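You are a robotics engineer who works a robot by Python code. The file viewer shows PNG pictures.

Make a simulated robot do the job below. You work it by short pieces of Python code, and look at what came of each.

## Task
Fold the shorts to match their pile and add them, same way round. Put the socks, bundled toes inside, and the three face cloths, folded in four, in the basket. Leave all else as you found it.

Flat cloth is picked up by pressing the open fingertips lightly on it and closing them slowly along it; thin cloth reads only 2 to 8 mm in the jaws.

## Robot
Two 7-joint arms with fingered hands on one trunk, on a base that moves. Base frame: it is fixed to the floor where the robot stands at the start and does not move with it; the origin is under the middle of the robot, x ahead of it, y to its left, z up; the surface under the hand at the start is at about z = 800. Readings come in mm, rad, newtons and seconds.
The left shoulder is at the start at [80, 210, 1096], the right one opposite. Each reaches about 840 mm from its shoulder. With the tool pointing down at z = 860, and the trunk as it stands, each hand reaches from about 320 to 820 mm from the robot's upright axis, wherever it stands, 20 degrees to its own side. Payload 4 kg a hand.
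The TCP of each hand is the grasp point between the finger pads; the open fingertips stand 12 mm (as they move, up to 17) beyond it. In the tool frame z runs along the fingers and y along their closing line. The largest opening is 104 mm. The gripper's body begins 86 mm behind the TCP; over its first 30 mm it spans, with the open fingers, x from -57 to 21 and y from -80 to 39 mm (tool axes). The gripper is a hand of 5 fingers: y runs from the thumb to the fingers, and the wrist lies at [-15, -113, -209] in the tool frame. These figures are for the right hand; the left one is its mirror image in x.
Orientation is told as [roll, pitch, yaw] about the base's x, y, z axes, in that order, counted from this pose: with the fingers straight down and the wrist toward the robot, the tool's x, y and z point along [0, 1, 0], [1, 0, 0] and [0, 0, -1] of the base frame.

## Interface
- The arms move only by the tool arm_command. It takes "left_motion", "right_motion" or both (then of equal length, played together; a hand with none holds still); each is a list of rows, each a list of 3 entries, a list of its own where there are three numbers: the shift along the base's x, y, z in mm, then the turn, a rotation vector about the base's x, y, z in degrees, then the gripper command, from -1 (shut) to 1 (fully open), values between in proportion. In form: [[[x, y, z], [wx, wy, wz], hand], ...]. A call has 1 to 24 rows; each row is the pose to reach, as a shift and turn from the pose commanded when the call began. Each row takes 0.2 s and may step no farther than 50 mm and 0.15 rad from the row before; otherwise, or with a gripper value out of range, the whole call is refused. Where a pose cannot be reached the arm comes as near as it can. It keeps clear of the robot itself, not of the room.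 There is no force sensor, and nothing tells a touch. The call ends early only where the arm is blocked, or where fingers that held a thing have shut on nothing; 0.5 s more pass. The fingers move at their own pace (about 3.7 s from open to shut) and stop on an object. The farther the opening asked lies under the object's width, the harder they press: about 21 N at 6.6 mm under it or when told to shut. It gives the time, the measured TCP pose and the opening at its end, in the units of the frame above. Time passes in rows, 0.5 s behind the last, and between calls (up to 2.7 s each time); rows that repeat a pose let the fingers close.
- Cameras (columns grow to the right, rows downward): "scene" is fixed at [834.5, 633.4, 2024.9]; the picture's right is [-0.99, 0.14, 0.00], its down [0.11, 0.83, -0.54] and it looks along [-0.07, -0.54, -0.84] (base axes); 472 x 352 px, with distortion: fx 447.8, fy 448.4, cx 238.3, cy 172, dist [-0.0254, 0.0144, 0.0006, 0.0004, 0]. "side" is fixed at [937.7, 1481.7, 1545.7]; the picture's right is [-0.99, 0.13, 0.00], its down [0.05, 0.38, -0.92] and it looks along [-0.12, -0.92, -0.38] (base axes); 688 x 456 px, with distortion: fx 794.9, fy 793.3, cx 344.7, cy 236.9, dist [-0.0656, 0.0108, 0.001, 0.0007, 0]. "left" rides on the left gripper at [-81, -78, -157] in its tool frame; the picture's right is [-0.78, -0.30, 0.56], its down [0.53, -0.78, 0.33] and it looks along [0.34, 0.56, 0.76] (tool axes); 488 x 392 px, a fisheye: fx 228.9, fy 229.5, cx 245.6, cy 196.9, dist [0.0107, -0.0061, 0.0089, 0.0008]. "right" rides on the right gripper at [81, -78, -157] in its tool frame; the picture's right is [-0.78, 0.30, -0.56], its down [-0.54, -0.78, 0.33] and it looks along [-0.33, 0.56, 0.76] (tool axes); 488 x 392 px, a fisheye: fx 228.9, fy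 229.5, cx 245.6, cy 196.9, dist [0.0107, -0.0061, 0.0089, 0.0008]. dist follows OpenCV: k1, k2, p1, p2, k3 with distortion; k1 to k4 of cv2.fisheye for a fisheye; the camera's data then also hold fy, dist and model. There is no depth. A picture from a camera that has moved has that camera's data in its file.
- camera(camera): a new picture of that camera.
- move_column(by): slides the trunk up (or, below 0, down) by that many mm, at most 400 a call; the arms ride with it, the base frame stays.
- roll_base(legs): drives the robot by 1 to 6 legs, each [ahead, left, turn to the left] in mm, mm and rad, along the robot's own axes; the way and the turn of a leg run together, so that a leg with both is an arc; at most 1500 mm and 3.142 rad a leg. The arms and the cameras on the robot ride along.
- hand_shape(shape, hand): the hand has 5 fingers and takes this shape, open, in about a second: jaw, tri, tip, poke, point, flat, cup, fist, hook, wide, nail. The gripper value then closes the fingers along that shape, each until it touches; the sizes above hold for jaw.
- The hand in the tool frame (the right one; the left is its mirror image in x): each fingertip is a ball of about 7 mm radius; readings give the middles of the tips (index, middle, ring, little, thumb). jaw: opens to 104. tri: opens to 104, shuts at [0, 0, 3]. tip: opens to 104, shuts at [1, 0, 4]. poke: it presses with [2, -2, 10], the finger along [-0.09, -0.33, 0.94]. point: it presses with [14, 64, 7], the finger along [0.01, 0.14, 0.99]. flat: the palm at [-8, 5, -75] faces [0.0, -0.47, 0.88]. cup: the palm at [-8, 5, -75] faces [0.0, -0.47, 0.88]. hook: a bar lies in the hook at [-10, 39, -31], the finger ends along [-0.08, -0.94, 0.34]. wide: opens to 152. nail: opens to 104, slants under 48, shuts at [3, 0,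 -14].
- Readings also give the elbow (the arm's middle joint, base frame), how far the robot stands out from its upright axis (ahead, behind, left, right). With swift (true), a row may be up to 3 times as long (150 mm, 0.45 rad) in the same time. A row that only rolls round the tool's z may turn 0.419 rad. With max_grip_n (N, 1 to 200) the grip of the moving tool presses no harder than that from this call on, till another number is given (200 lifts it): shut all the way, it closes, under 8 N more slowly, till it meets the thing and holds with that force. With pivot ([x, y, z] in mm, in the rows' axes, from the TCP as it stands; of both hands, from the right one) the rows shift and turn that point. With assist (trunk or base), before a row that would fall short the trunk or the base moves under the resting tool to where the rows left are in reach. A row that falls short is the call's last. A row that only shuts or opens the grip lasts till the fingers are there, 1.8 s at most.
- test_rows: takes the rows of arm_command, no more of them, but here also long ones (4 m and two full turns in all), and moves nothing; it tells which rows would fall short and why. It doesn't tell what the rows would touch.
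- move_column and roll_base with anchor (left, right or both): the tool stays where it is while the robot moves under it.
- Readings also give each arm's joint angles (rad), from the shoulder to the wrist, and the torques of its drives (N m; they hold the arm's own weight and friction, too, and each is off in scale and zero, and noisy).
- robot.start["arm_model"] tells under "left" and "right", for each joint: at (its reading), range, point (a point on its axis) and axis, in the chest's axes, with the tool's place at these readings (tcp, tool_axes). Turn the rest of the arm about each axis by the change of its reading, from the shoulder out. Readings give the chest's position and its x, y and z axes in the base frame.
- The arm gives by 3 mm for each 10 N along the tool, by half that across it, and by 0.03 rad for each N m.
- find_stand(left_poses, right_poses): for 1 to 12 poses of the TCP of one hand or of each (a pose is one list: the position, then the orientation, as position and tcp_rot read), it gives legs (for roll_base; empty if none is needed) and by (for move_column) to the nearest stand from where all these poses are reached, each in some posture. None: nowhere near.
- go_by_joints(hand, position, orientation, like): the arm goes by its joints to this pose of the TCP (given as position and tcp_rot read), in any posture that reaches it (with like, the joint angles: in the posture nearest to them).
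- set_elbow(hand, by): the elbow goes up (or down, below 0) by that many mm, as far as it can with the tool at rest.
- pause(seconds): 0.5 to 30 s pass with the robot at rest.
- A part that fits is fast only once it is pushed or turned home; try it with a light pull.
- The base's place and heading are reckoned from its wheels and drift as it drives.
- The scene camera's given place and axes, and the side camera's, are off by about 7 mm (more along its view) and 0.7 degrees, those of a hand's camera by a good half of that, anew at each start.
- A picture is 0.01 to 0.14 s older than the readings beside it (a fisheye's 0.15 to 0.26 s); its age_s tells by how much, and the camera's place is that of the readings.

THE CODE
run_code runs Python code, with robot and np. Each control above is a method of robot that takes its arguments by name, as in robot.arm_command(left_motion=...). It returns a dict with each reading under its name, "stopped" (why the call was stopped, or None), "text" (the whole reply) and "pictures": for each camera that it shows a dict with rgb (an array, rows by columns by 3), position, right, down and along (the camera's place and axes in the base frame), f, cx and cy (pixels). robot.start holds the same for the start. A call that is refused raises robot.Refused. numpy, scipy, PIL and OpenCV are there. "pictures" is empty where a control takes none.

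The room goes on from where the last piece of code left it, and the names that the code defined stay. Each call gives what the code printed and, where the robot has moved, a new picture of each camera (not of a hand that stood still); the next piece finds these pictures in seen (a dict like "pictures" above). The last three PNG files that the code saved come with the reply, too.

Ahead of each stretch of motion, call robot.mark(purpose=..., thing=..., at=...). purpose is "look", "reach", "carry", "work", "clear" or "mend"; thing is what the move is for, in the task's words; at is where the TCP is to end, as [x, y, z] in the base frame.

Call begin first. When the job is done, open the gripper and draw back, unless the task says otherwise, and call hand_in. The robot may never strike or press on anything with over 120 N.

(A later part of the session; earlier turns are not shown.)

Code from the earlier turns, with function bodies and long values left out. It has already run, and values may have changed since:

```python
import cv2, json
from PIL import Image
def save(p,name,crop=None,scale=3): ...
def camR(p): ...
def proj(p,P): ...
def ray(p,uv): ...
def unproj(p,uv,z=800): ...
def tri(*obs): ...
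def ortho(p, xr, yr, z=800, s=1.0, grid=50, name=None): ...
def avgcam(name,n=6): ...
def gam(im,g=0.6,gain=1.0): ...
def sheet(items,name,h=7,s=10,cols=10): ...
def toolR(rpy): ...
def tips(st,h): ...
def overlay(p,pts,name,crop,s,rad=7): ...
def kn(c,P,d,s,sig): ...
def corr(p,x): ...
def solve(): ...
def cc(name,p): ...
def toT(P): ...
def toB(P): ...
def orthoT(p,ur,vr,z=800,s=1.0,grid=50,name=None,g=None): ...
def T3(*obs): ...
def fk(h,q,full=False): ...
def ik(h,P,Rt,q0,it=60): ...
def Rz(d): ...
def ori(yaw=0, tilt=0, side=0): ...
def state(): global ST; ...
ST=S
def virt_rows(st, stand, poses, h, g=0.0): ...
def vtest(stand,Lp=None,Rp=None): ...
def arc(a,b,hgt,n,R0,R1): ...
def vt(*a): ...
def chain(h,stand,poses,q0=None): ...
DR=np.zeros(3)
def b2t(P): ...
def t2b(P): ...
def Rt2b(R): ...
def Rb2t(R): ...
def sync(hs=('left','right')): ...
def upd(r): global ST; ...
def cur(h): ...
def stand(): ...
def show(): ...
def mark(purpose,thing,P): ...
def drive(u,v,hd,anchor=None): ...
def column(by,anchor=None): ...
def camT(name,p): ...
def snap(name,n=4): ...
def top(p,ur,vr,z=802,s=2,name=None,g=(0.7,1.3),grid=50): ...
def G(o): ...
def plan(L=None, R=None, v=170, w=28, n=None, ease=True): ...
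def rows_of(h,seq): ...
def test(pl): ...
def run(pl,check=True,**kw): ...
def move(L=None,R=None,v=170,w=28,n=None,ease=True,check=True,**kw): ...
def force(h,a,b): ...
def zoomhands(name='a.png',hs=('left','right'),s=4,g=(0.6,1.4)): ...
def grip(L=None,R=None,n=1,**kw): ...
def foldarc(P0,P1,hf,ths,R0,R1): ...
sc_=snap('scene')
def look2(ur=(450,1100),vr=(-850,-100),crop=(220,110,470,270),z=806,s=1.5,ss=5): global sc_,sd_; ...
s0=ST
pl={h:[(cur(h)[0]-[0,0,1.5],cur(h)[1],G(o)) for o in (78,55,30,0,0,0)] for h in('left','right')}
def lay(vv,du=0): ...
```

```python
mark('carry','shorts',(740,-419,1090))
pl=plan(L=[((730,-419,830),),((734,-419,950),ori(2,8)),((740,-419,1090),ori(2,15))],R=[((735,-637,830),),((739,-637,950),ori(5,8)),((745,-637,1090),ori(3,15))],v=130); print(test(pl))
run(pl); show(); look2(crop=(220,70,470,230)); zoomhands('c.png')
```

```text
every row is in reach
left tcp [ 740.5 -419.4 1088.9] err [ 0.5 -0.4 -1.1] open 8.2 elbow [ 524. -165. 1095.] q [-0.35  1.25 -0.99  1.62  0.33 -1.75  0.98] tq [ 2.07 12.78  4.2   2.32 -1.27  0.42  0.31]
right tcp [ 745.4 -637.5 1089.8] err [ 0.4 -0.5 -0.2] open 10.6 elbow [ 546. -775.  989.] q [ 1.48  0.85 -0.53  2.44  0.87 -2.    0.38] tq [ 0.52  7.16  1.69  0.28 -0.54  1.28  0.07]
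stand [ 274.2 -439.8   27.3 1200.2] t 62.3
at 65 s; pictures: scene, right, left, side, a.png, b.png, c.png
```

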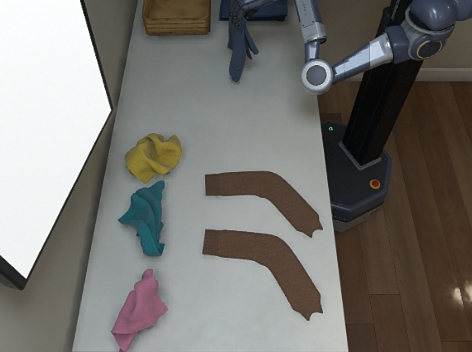

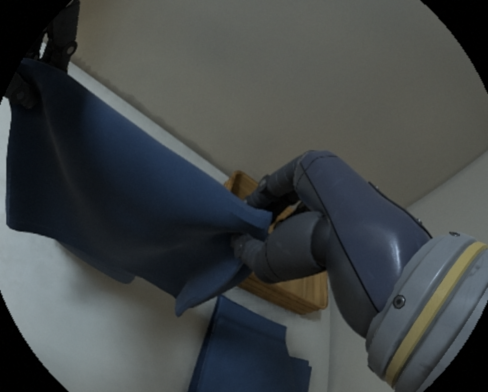

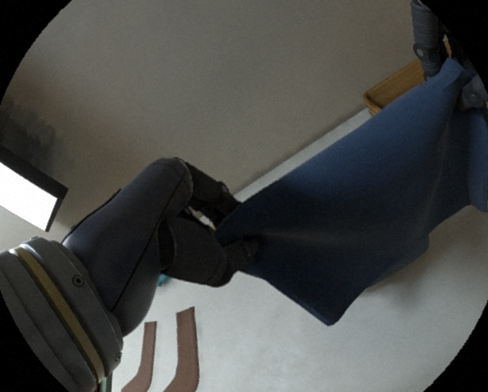

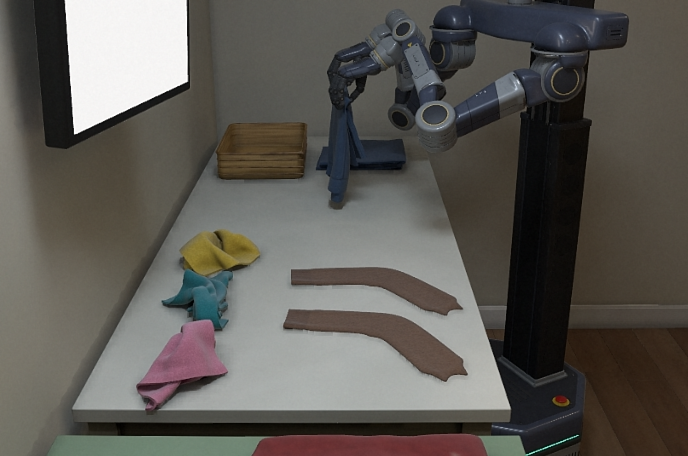

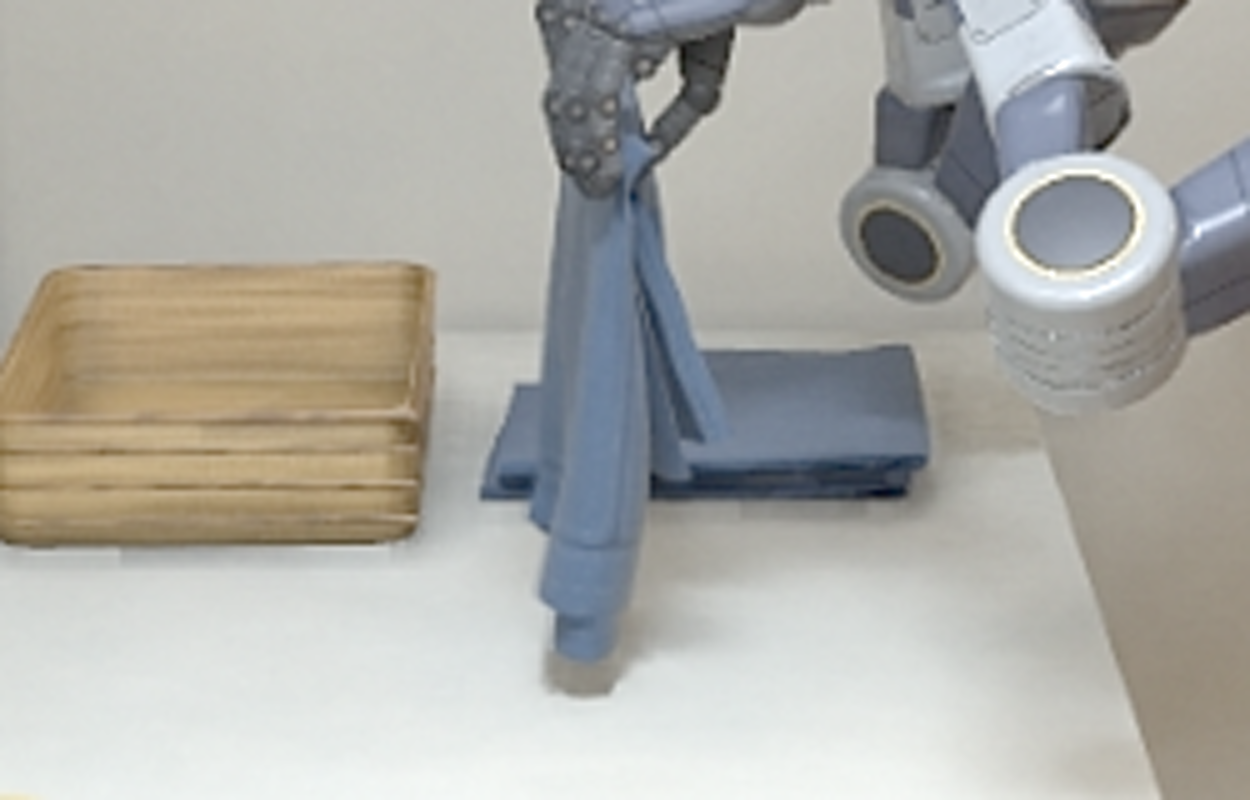

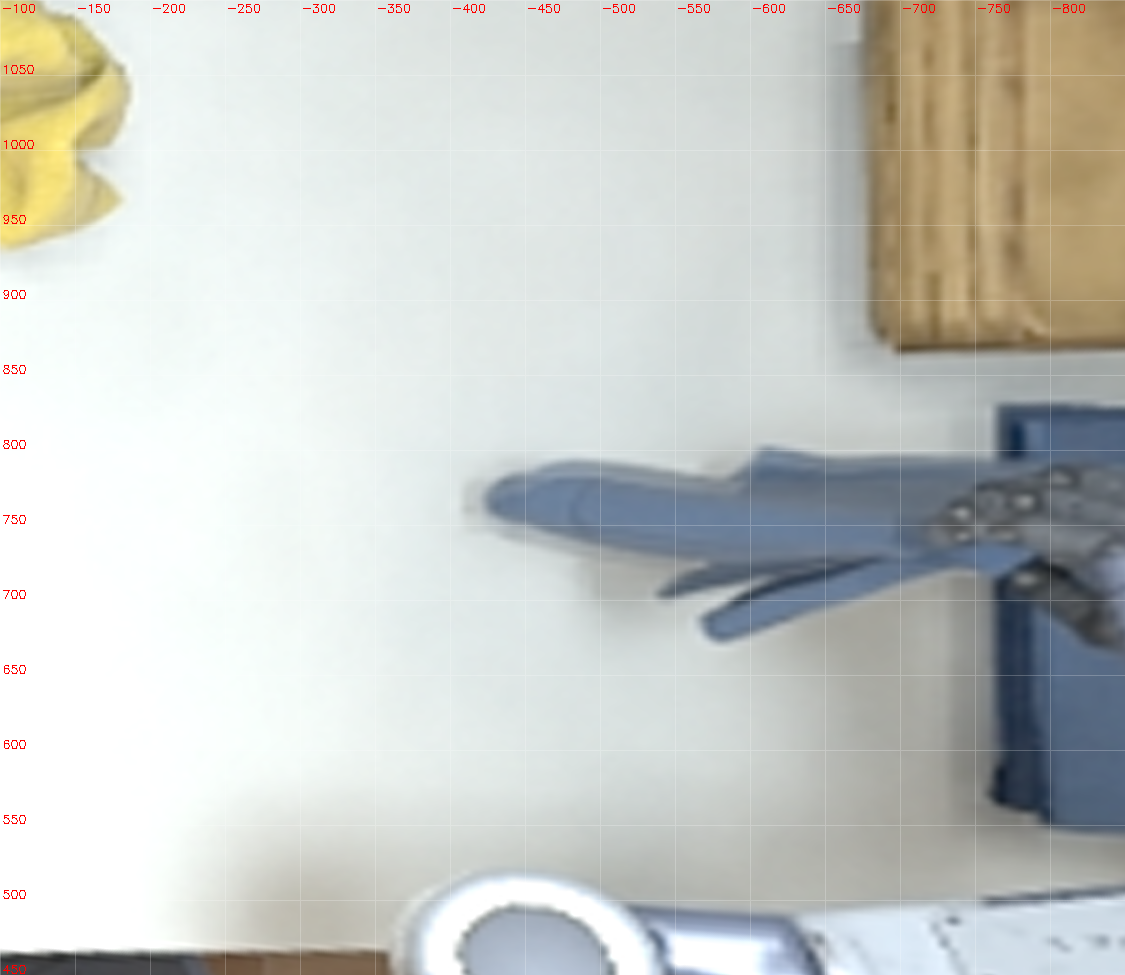

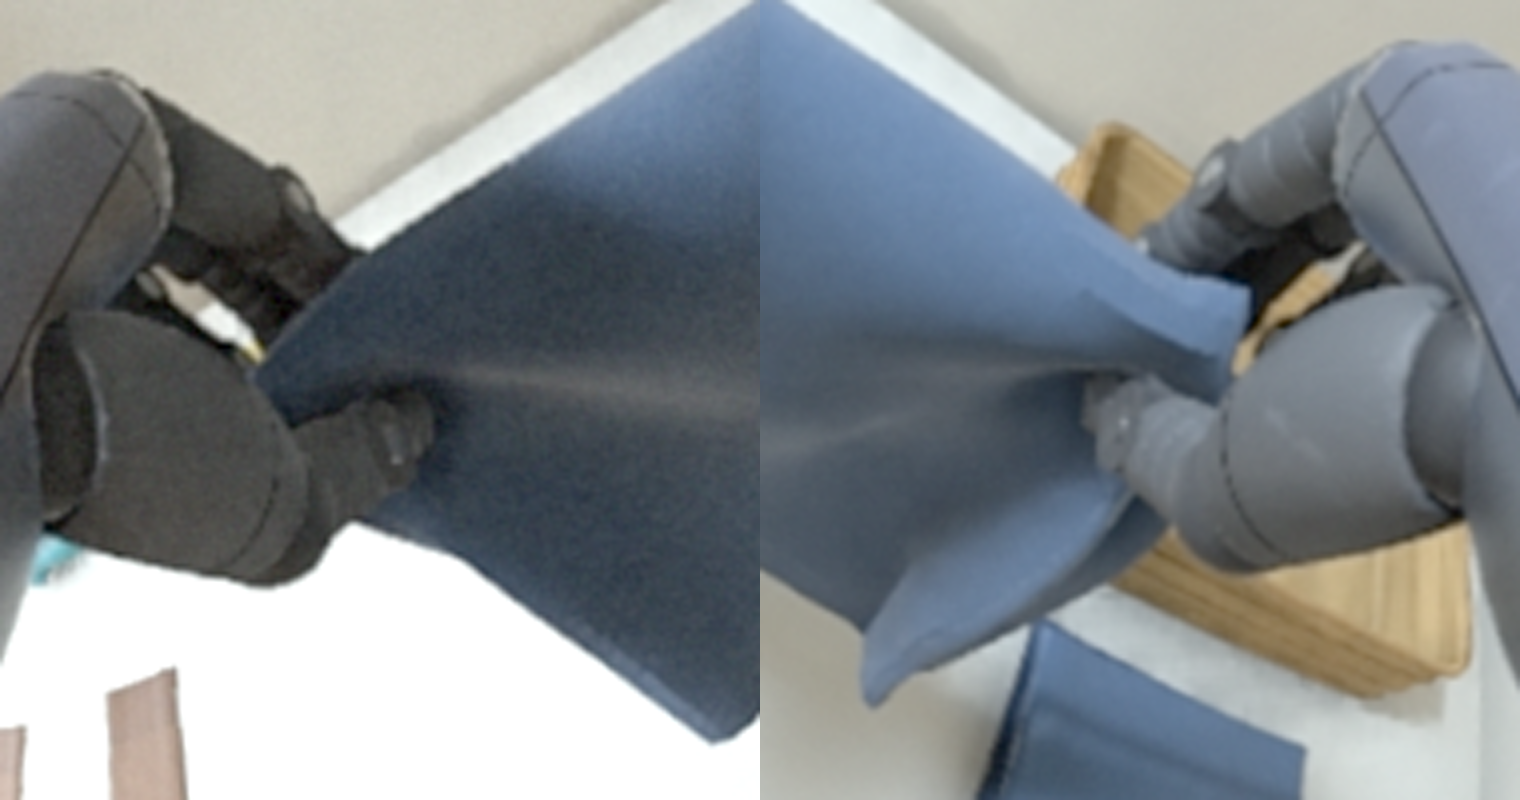

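```python
mark('carry','shorts',(815,-809,1100))
r=drive(150,-600,-13,anchor='both'); print(r['text'][-300:]); show()
```

```text
]
right_elbow: [330.0, -946.0, 1116.0]
trunk travel left (down, up): [-575.0, 265.0]
robot x, y, heading: [64.9, -610.5, -0.375]
stands out: [640.0, 270.0, 470.0, 280.0]
chest position: [69.8, -611.5, 1200.3]
chest axes: [[0.9305, -0.3663, -0.0033], [0.3663, 0.9305, -0.0011], [0.0035, -0.0002, 1.0]]
left tcp [ 742.8 -421.7 1088.6] err [0. 0. 0.] open 8.2 elbow [ 470. -266. 1022.] q [ 0.83  0.98 -0.72  1.94  0.44 -1.74  0.5 ] tq [ 1.46 11.44  3.26  2.32 -0.83  0.93  0.29]
right tcp [ 745.7 -640.3 1089.6] err [0. 0. 0.] open 10.6 elbow [ 457. -892. 1116.] q [-0.04  1.32 -1.    1.38  0.46 -1.48  0.82] tq [ 1.29 14.03  3.95  2.43 -1.08  0.79  0.06]
stand [ 148.4 -596.   -13.7 1200.3] t 71.9
at 72 s; pictures: scene, side
```

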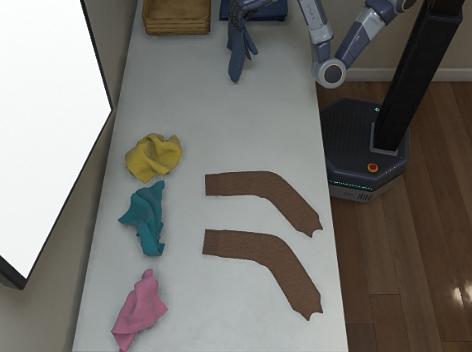

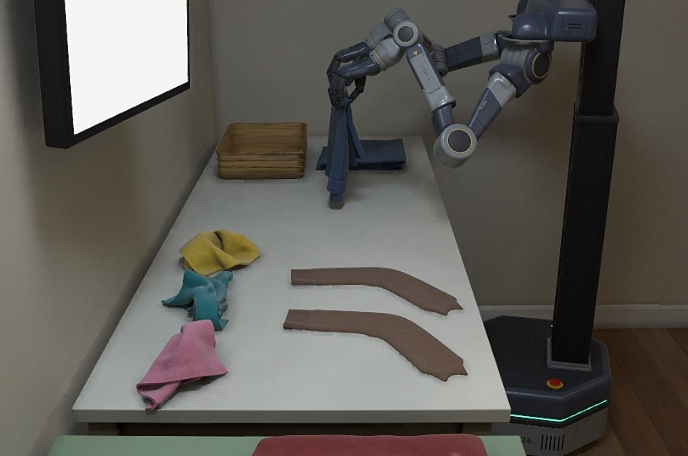

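```python
r_=snap('right'); a=top(r_,(600,1150),(-1150,-650),z=812,s=1.6,g=(0.7,1.5))
pl=plan(L=[((760,-600,1108),ori(1,25)),((783,-808,1108),ori(0,36))],R=[((763,-818,1108),ori(2,25)),((787,-1026,1108),ori(1,36))],v=150); print(test(pl))
run(pl); show()
sd_=snap('side'); r_=snap('right'); l_=snap('left')
save(gam(sd_['rgbf'],0.6,1.4),'a.png',crop=(260,50,440,190),scale=7)
Image.fromarray(a).save('b.png')
Image.fromarray(np.hstack([cv2.resize(gam(p['rgbf'],.6,1.4),None,fx=1.8,fy=1.8,interpolation=cv2.INTER_CUBIC) for p in(l_,r_)])).save('c.png')
```

```text
every row is in reach
left tcp [ 782.9 -810.3 1108. ] err [-0.1 -2.3  0. ] open 7.3 elbow [ 541. -514. 1101.] q [-0.19  1.27 -1.03  1.17 -0.2  -1.54  1.2 ] tq [ 1.65 15.39  3.47  3.43 -1.56  0.39  0.27]
right tcp [  786.  -1028.   1107.2] err [-1.  -2.  -0.8] open 10.6 elbow [  310. -1049.  1058.] q [ 0.75  1.12 -0.83  1.31  0.95 -0.79 -0.08] tq [ 1.02 13.91  4.29  4.19  0.02  1.71  0.19]
stand [ 148.4 -596.   -13.7 1200.4] t 77.3
at 78 s; pictures: scene, right, left, side, a.png, b.png, c.png
```

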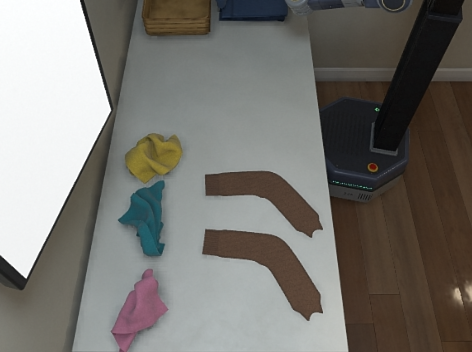

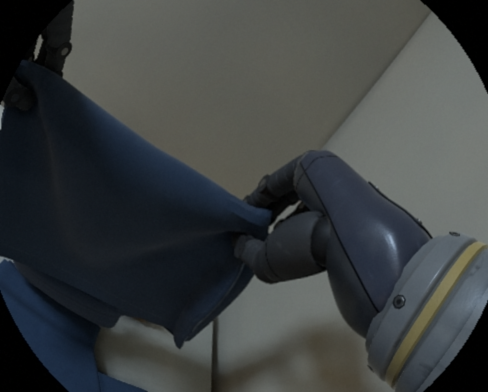

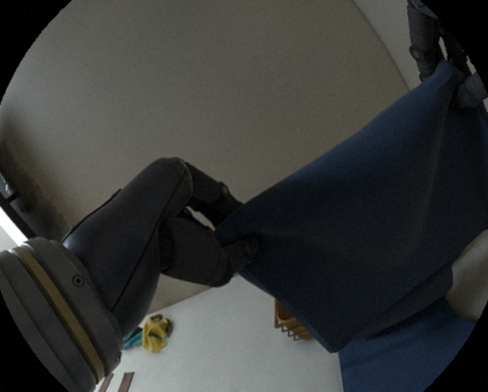

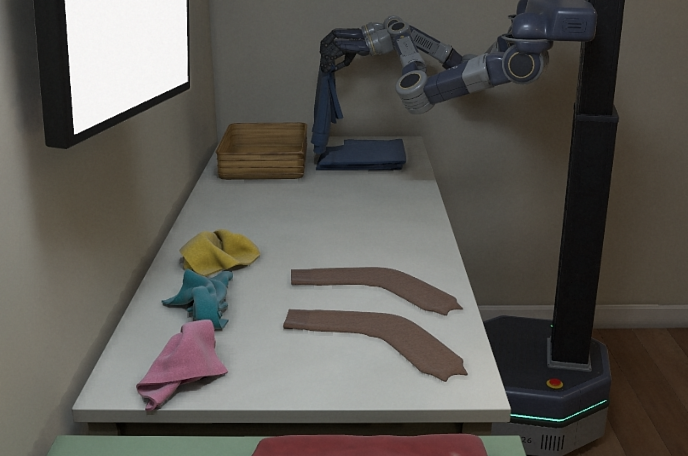

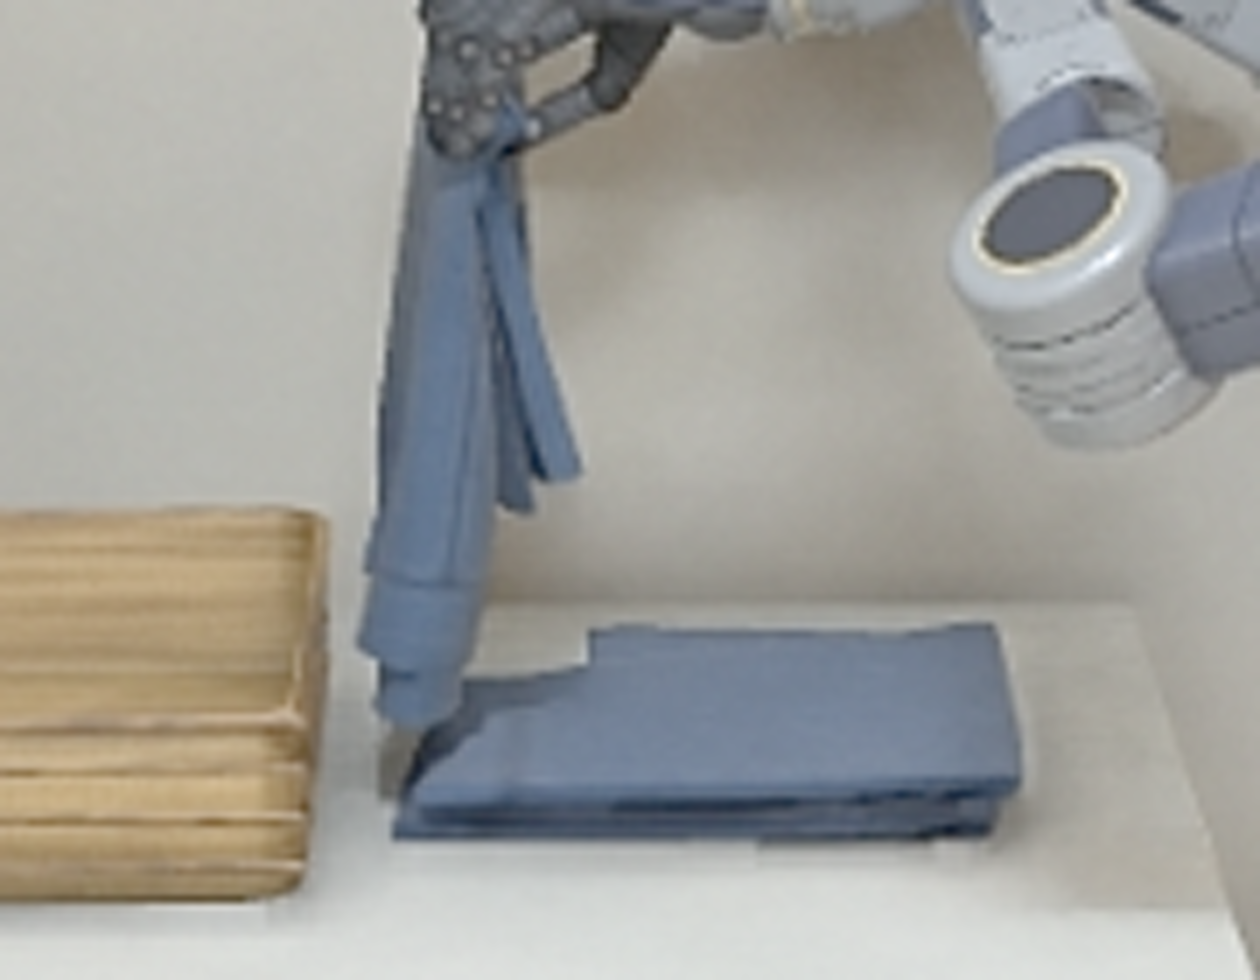

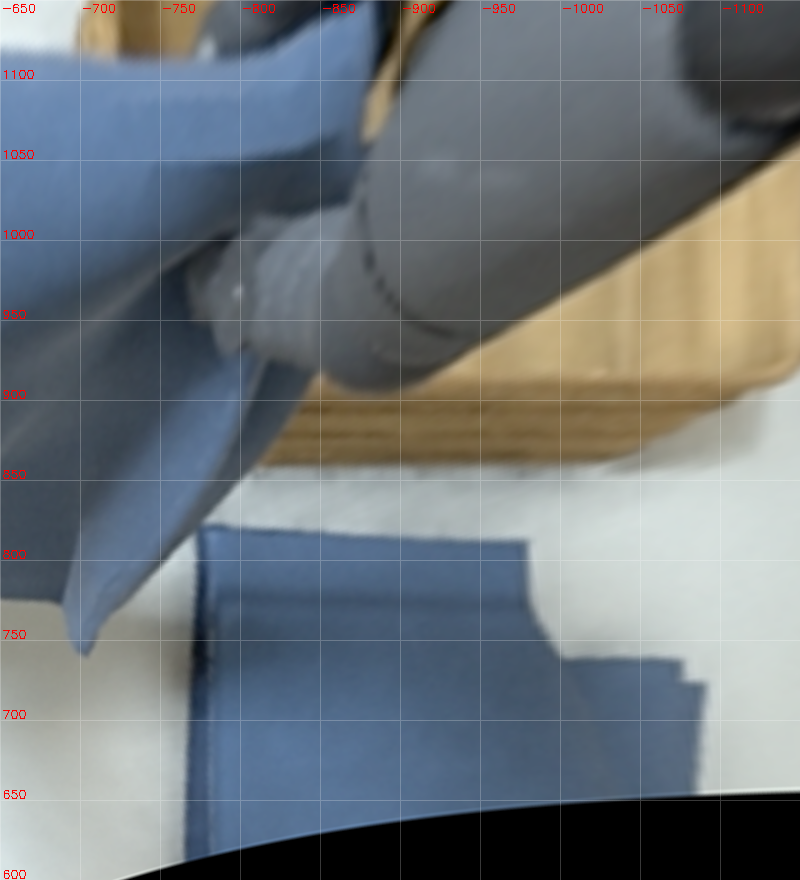

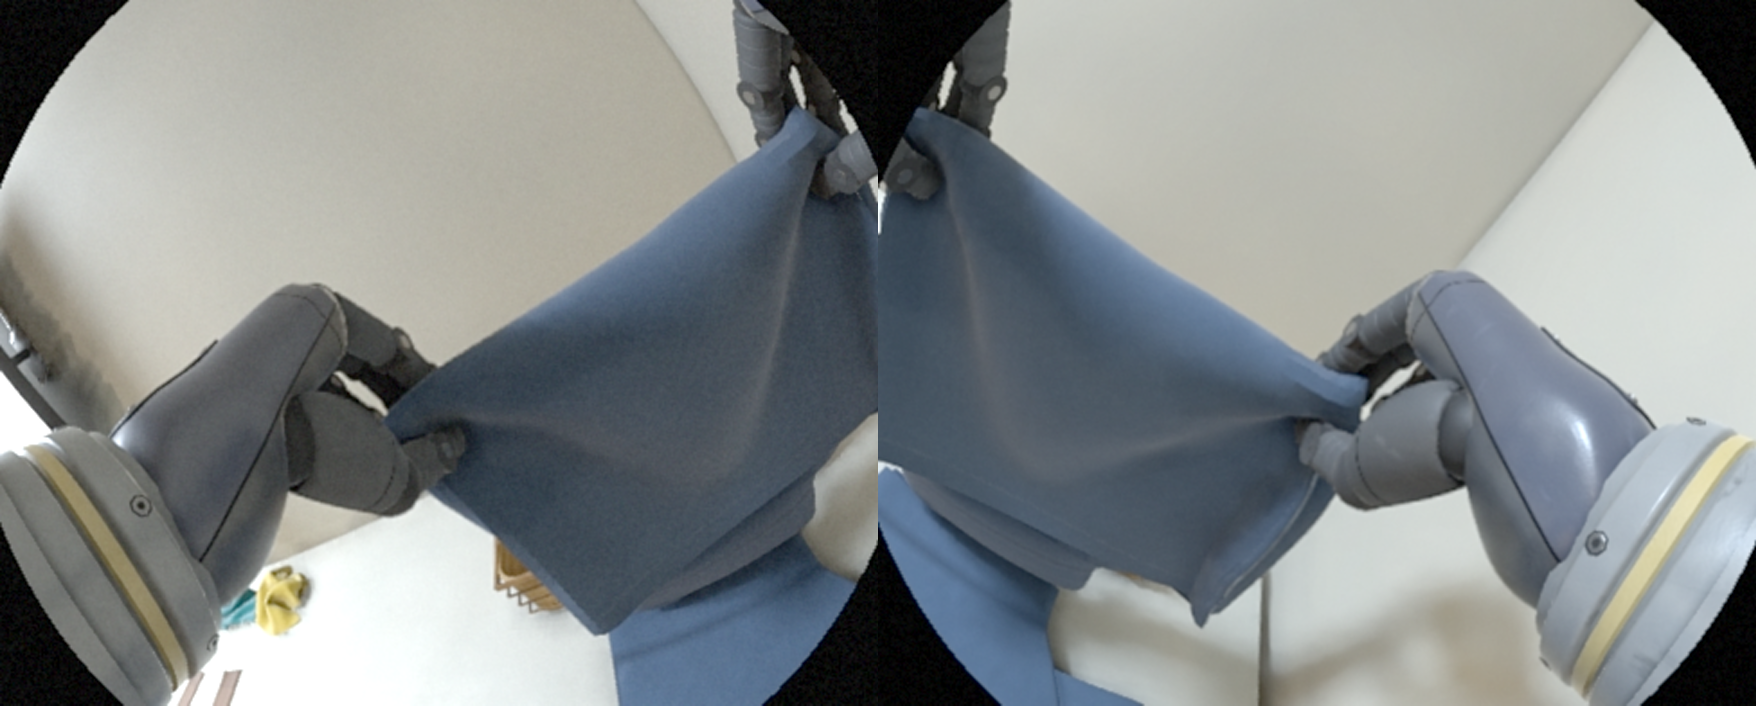

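```python
DR[0]+=4; 
def both(u,z,t,vl=-807): return ((u,vl,z),ori(0,t)),((u+3,vl-218,z),ori(1,t))
W=[both(803,1090,42),both(790,1058,47),both(742,1000,55)]
pl=plan(L=[w[0] for w in W],R=[w[1] for w in W],v=90); print(test(pl))
run(pl); show()
def lookpile():
    global sd_,r_,l_,sc_
    sd_=snap('side'); r_=snap('right'); l_=snap('left'); sc_=snap('scene')
    save(gam(sd_['rgbf'],0.6,1.4),'a.png',crop=(270,80,440,190),scale=8)
    Image.fromarray(np.hstack([cv2.resize(gam(p['rgbf'],.6,1.4),None,fx=1.8,fy=1.8,interpolation=cv2.INTER_CUBIC) for p in(l_,r_)])).save('c.png')
lookpile()
```

```text
every row is in reach
left tcp [ 741.1 -808.6 1000.2] err [-0.9 -1.6  0.2] open 6.9 elbow [ 515. -492. 1030.] q [-0.17  0.98 -1.36  1.2  -0.66 -1.57  1.62] tq [ 1.42 13.61  3.52  3.   -1.53 -0.28  0.26]
right tcp [  743.9 -1026.7   999.7] err [-1.1 -1.7 -0.3] open 10.6 elbow [ 220. -985.  953.] q [ 1.    0.63 -0.99  1.42  1.55 -0.29 -0.99] tq [ 0.32 10.45  3.21  5.59  0.34  1.09  0.19]
stand [ 152.4 -596.   -13.7 1200.8] t 79.9
at 81 s; pictures: scene, right, left, side, a.png, c.png
```

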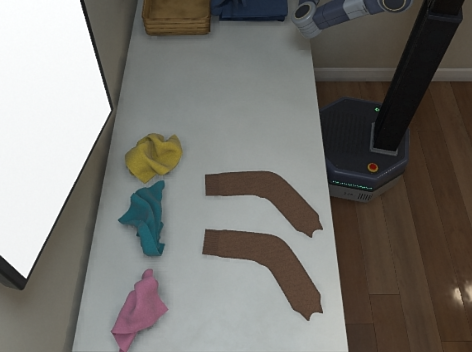

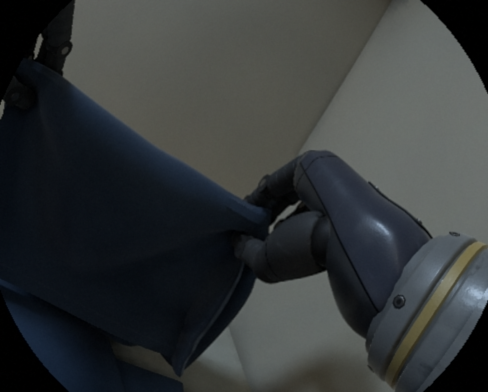

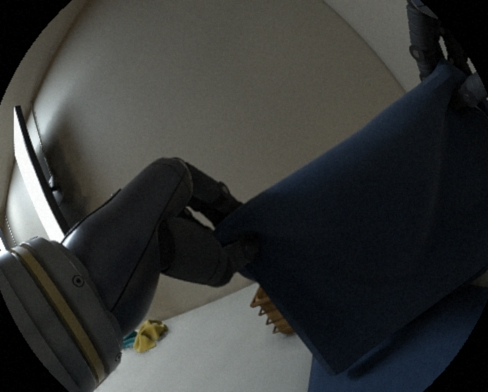

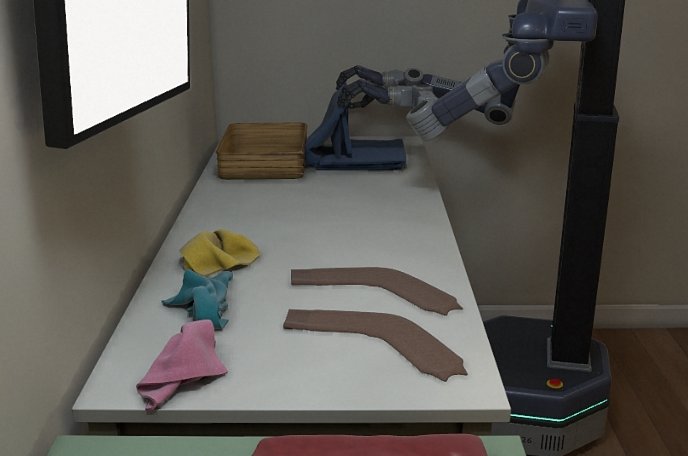

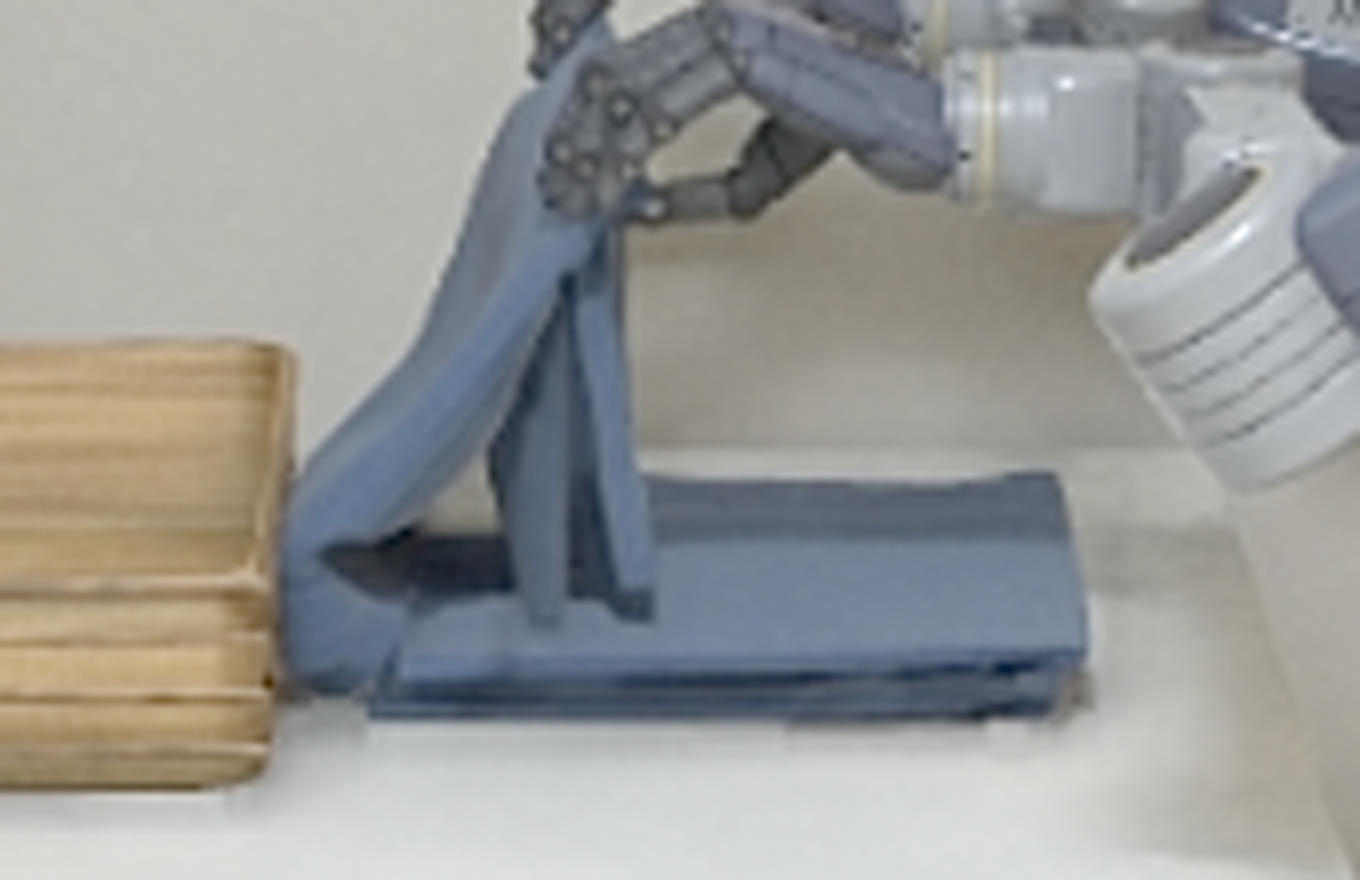

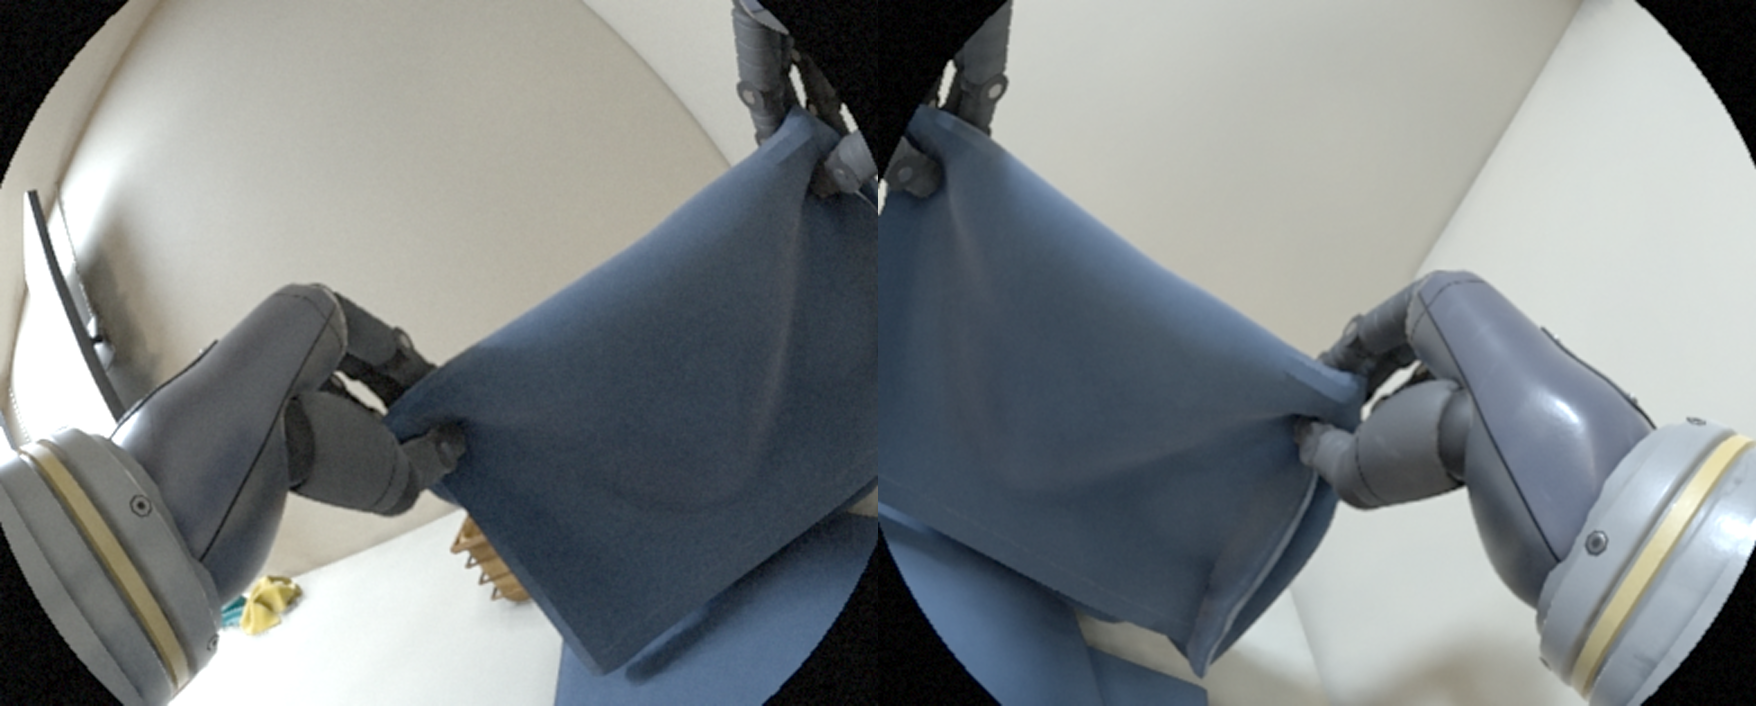

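```python
sd_=snap('side',8); sc_=snap('scene',8)
save(gam(sd_['rgbf'],0.7,1.9),'a.png',crop=(295,120,365,180),scale=16)
save(gam(sc_['rgbf'],0.7,1.8),'b.png',crop=(195,0,305,35),scale=14)
```

```text
at 81 s; pictures: a.png, b.png
```

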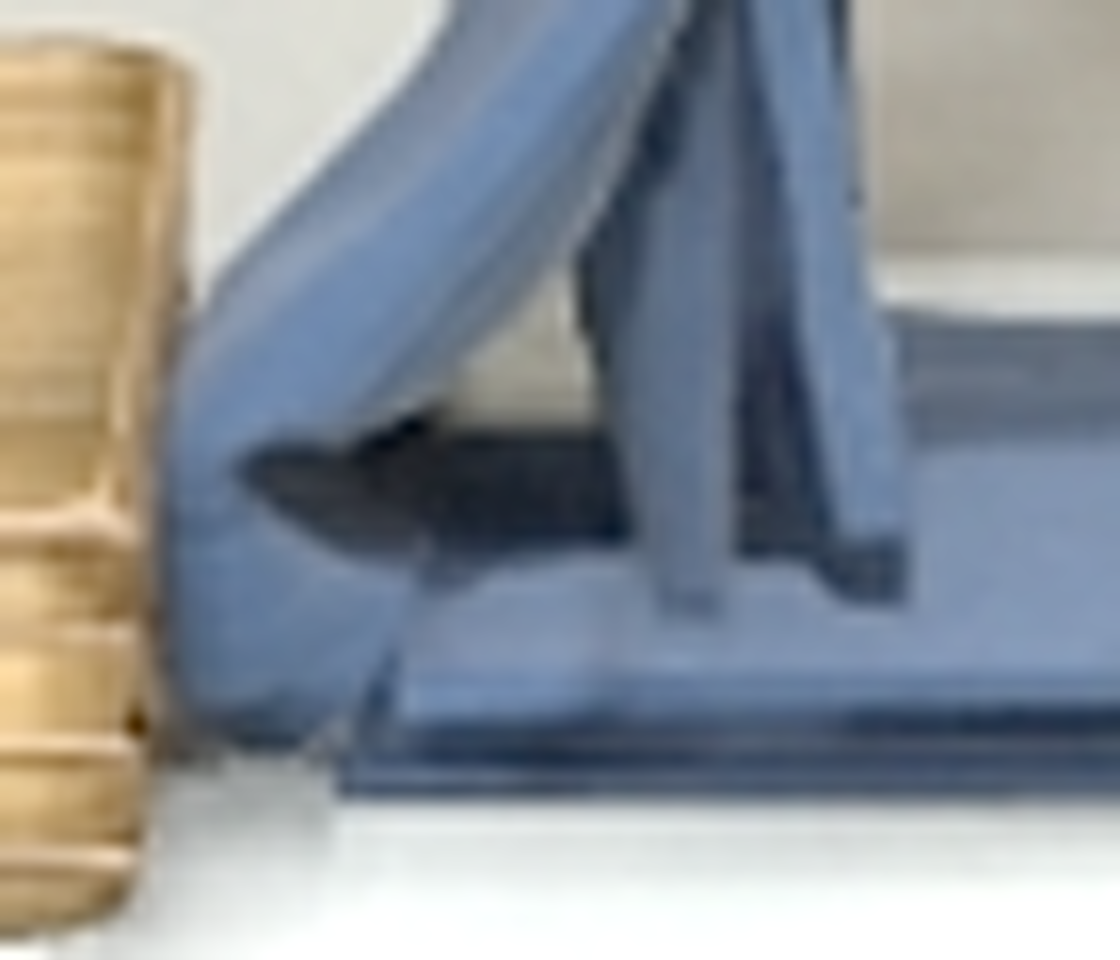

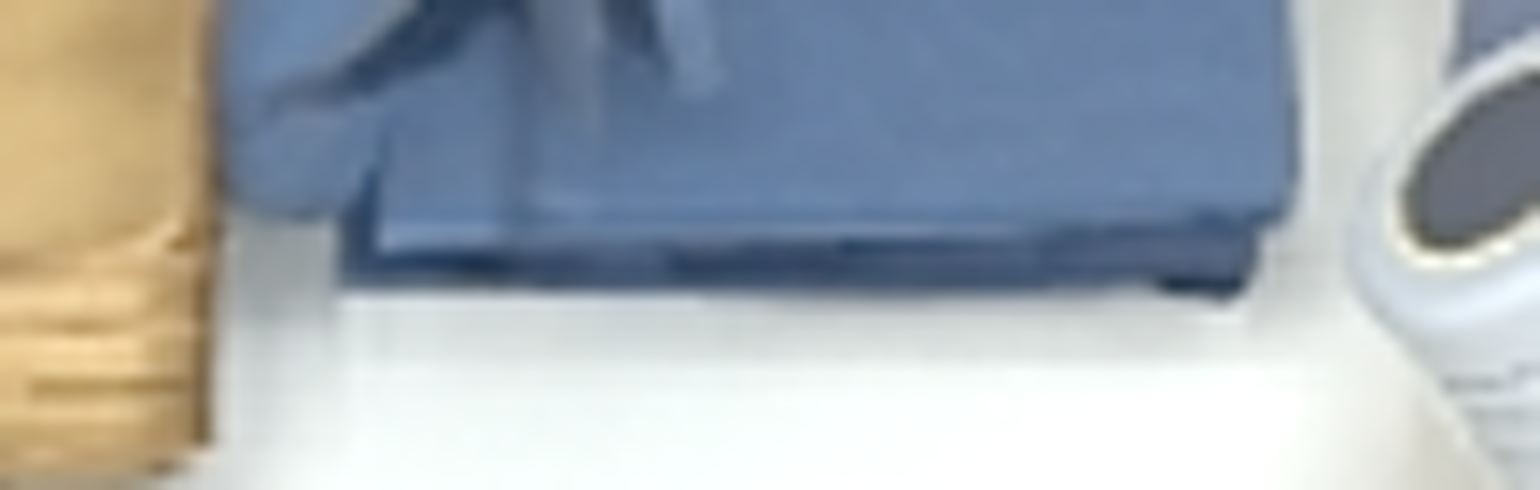

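```python
W=[both(705,982,52,-800),both(660,940,45,-796),both(615,892,38,-795)]
pl=plan(L=[w[0] for w in W],R=[w[1] for w in W],v=80); print(test(pl))
run(pl); show(); lookpile()
save(gam(sc_['rgbf'],0.7,1.8),'b.png',crop=(195,0,305,35),scale=14)
```

```text
every row is in reach
left tcp [ 613.8 -797.   891.9] err [-1.2 -2.  -0.1] open 6.9 elbow [ 465. -489.  976.] q [-0.26  0.74 -1.35  1.36 -0.59 -1.76  1.63] tq [ 1.2  10.5   2.27  3.69 -1.47 -0.39  0.33]
right tcp [  617.3 -1013.9   892.1] err [-0.7 -0.9  0.1] open 10.2 elbow [ 143. -889.  910.] q [ 1.58  0.28 -1.25  1.68  1.16 -0.71 -0.9 ] tq [1.14 4.12 1.61 6.17 0.8  0.89 0.1 ]
stand [ 152.4 -596.   -13.7 1200.2] t 84.0
at 85 s; pictures: scene, right, left, side, a.png, c.png, b.png
```

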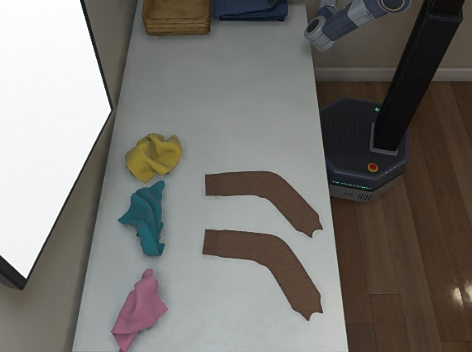

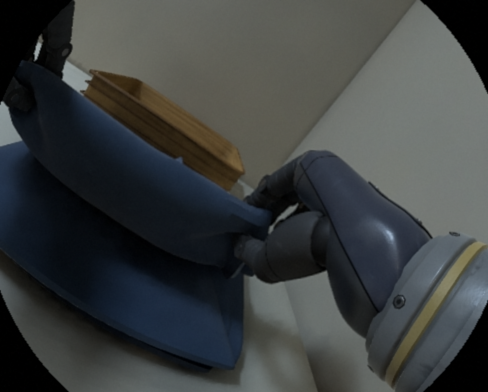

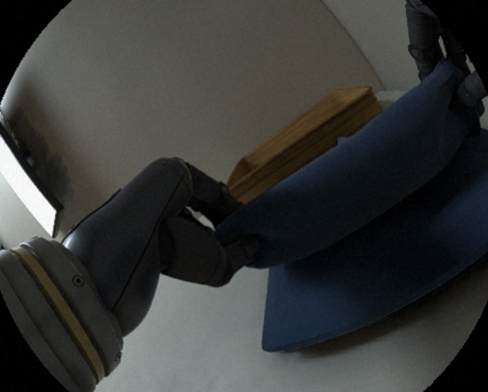

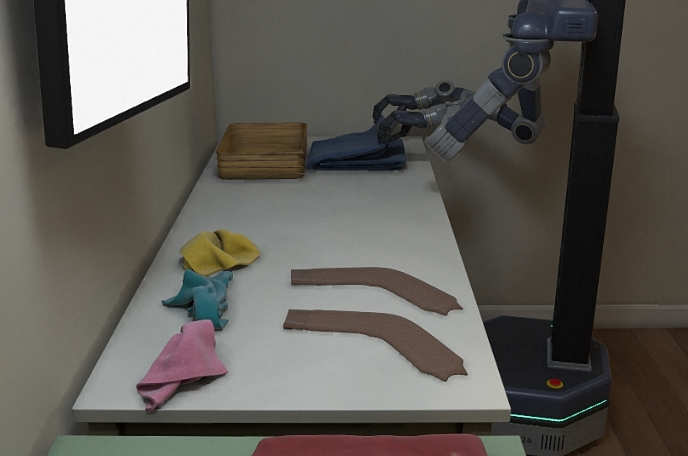

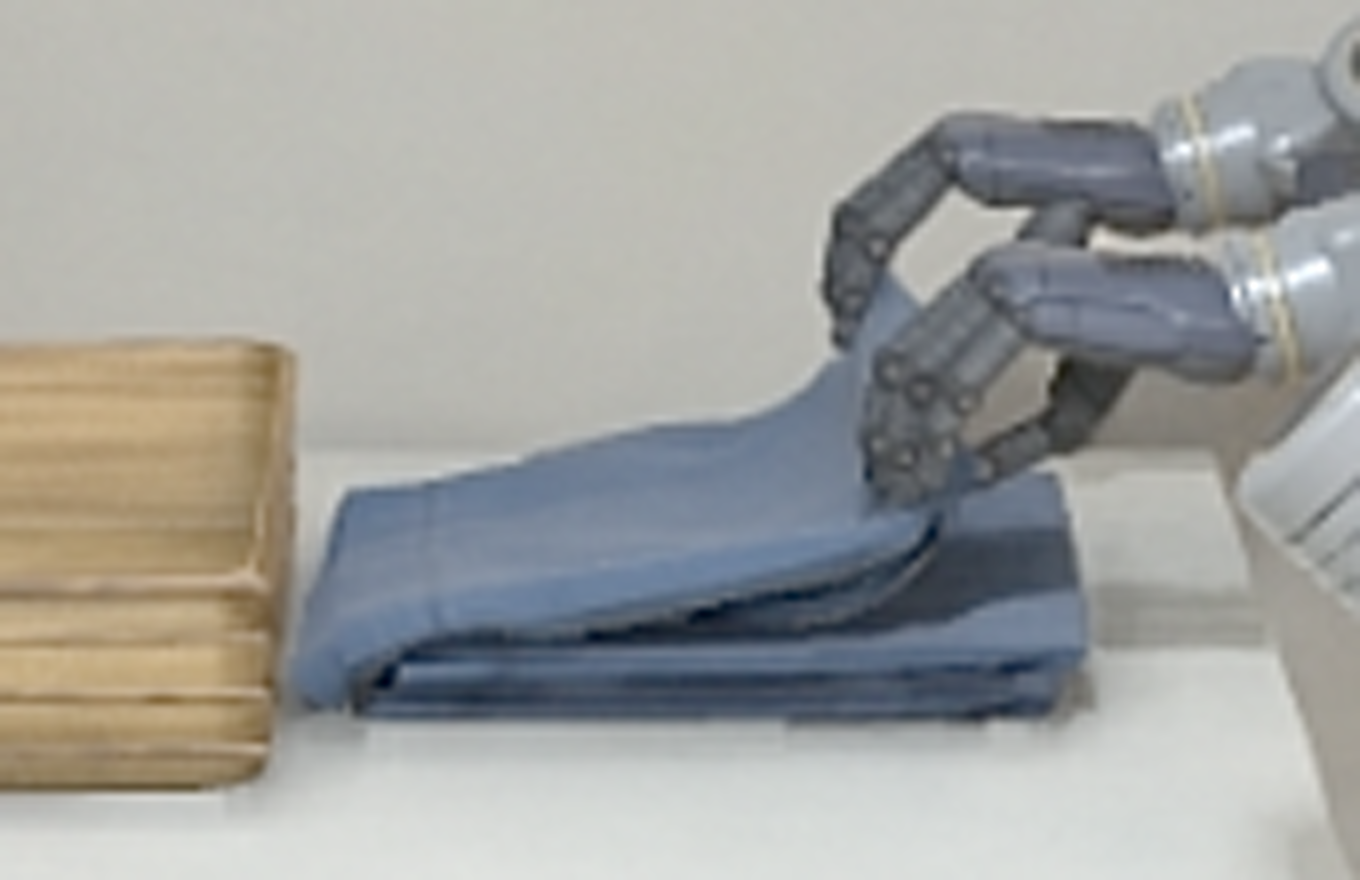

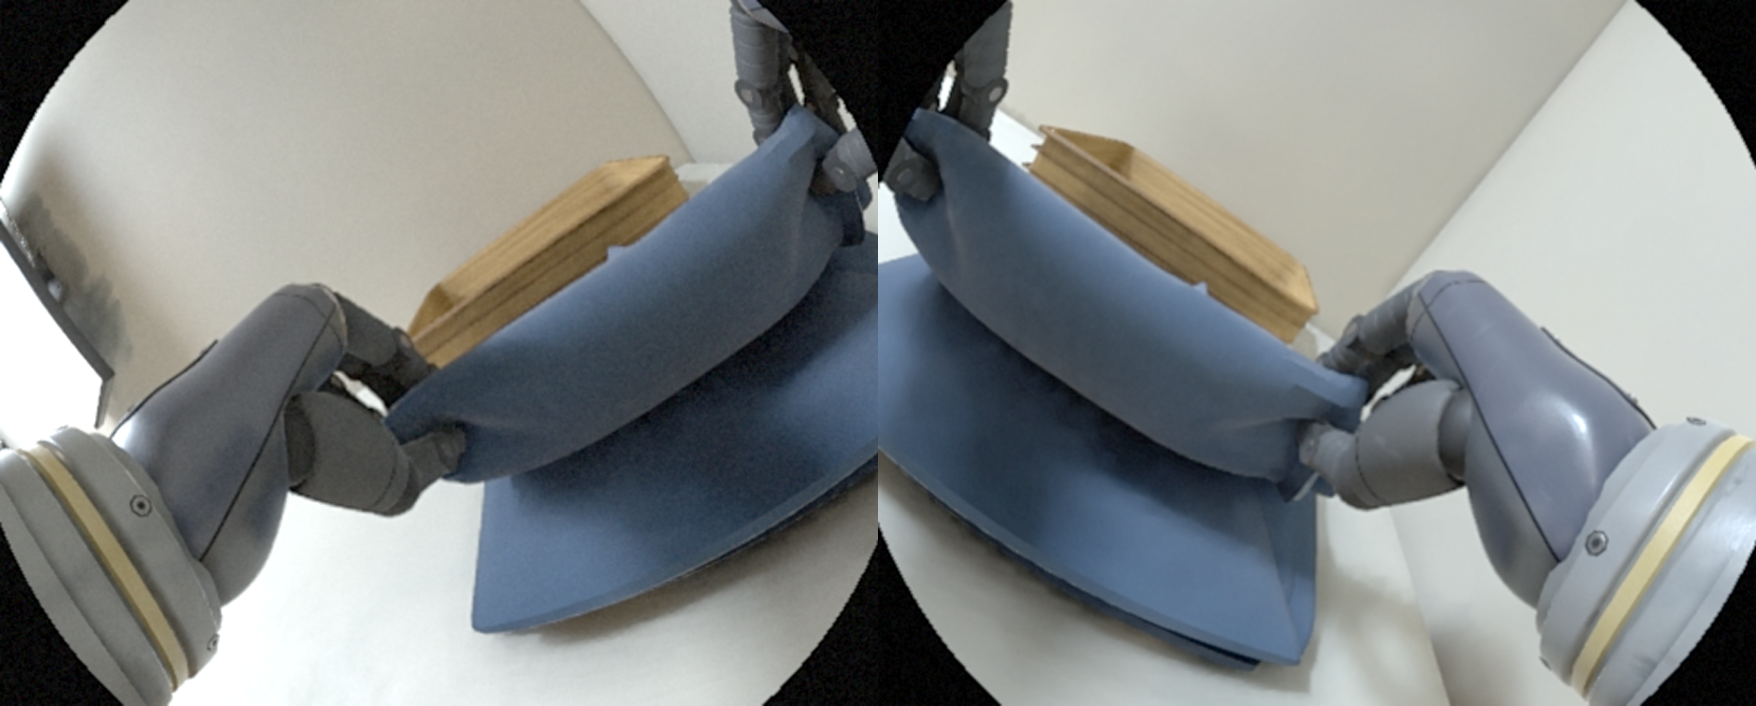

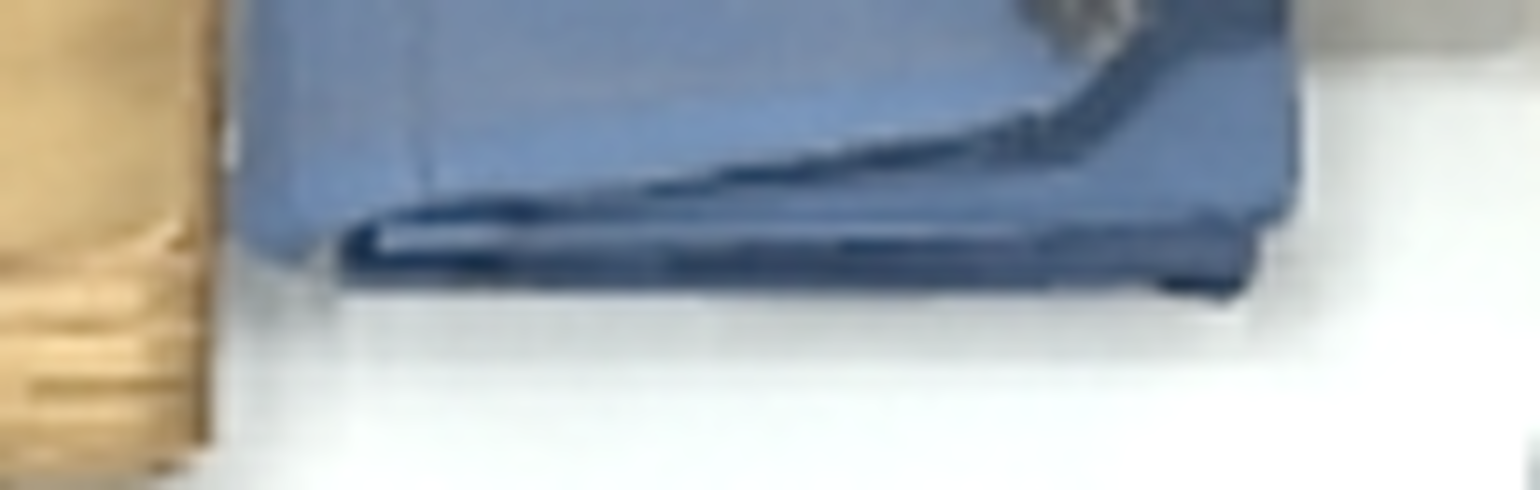

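```python
W=[both(590,876,37,-797),both(579,856,36,-798)]
pl=plan(L=[w[0] for w in W],R=[w[1] for w in W],v=60); print(test(pl))
run(pl); show(); lookpile()
save(gam(sc_['rgbf'],0.7,1.8),'b.png',crop=(195,0,305,35),scale=14)
```

```text
every row is in reach
left tcp [ 577.8 -800.1  856.2] err [-1.2 -2.1  0.2] open 6.9 elbow [ 446. -496.  963.] q [-0.34  0.68 -1.35  1.31 -0.59 -1.78  1.71] tq [ 1.07  9.31  2.26  3.98 -1.14 -0.23  0.27]
right tcp [  580.9 -1017.2   856.3] err [-1.1 -1.2  0.3] open 9.9 elbow [ 162. -820.  900.] q [ 1.67  0.06 -1.08  1.68  1.14 -0.93 -1.16] tq [0.51 2.42 0.02 6.03 0.65 0.59 0.14]
stand [ 152.4 -596.   -13.7 1200.1] t 86.2
at 86 s; pictures: scene, right, left, side, a.png, c.png, b.png
```

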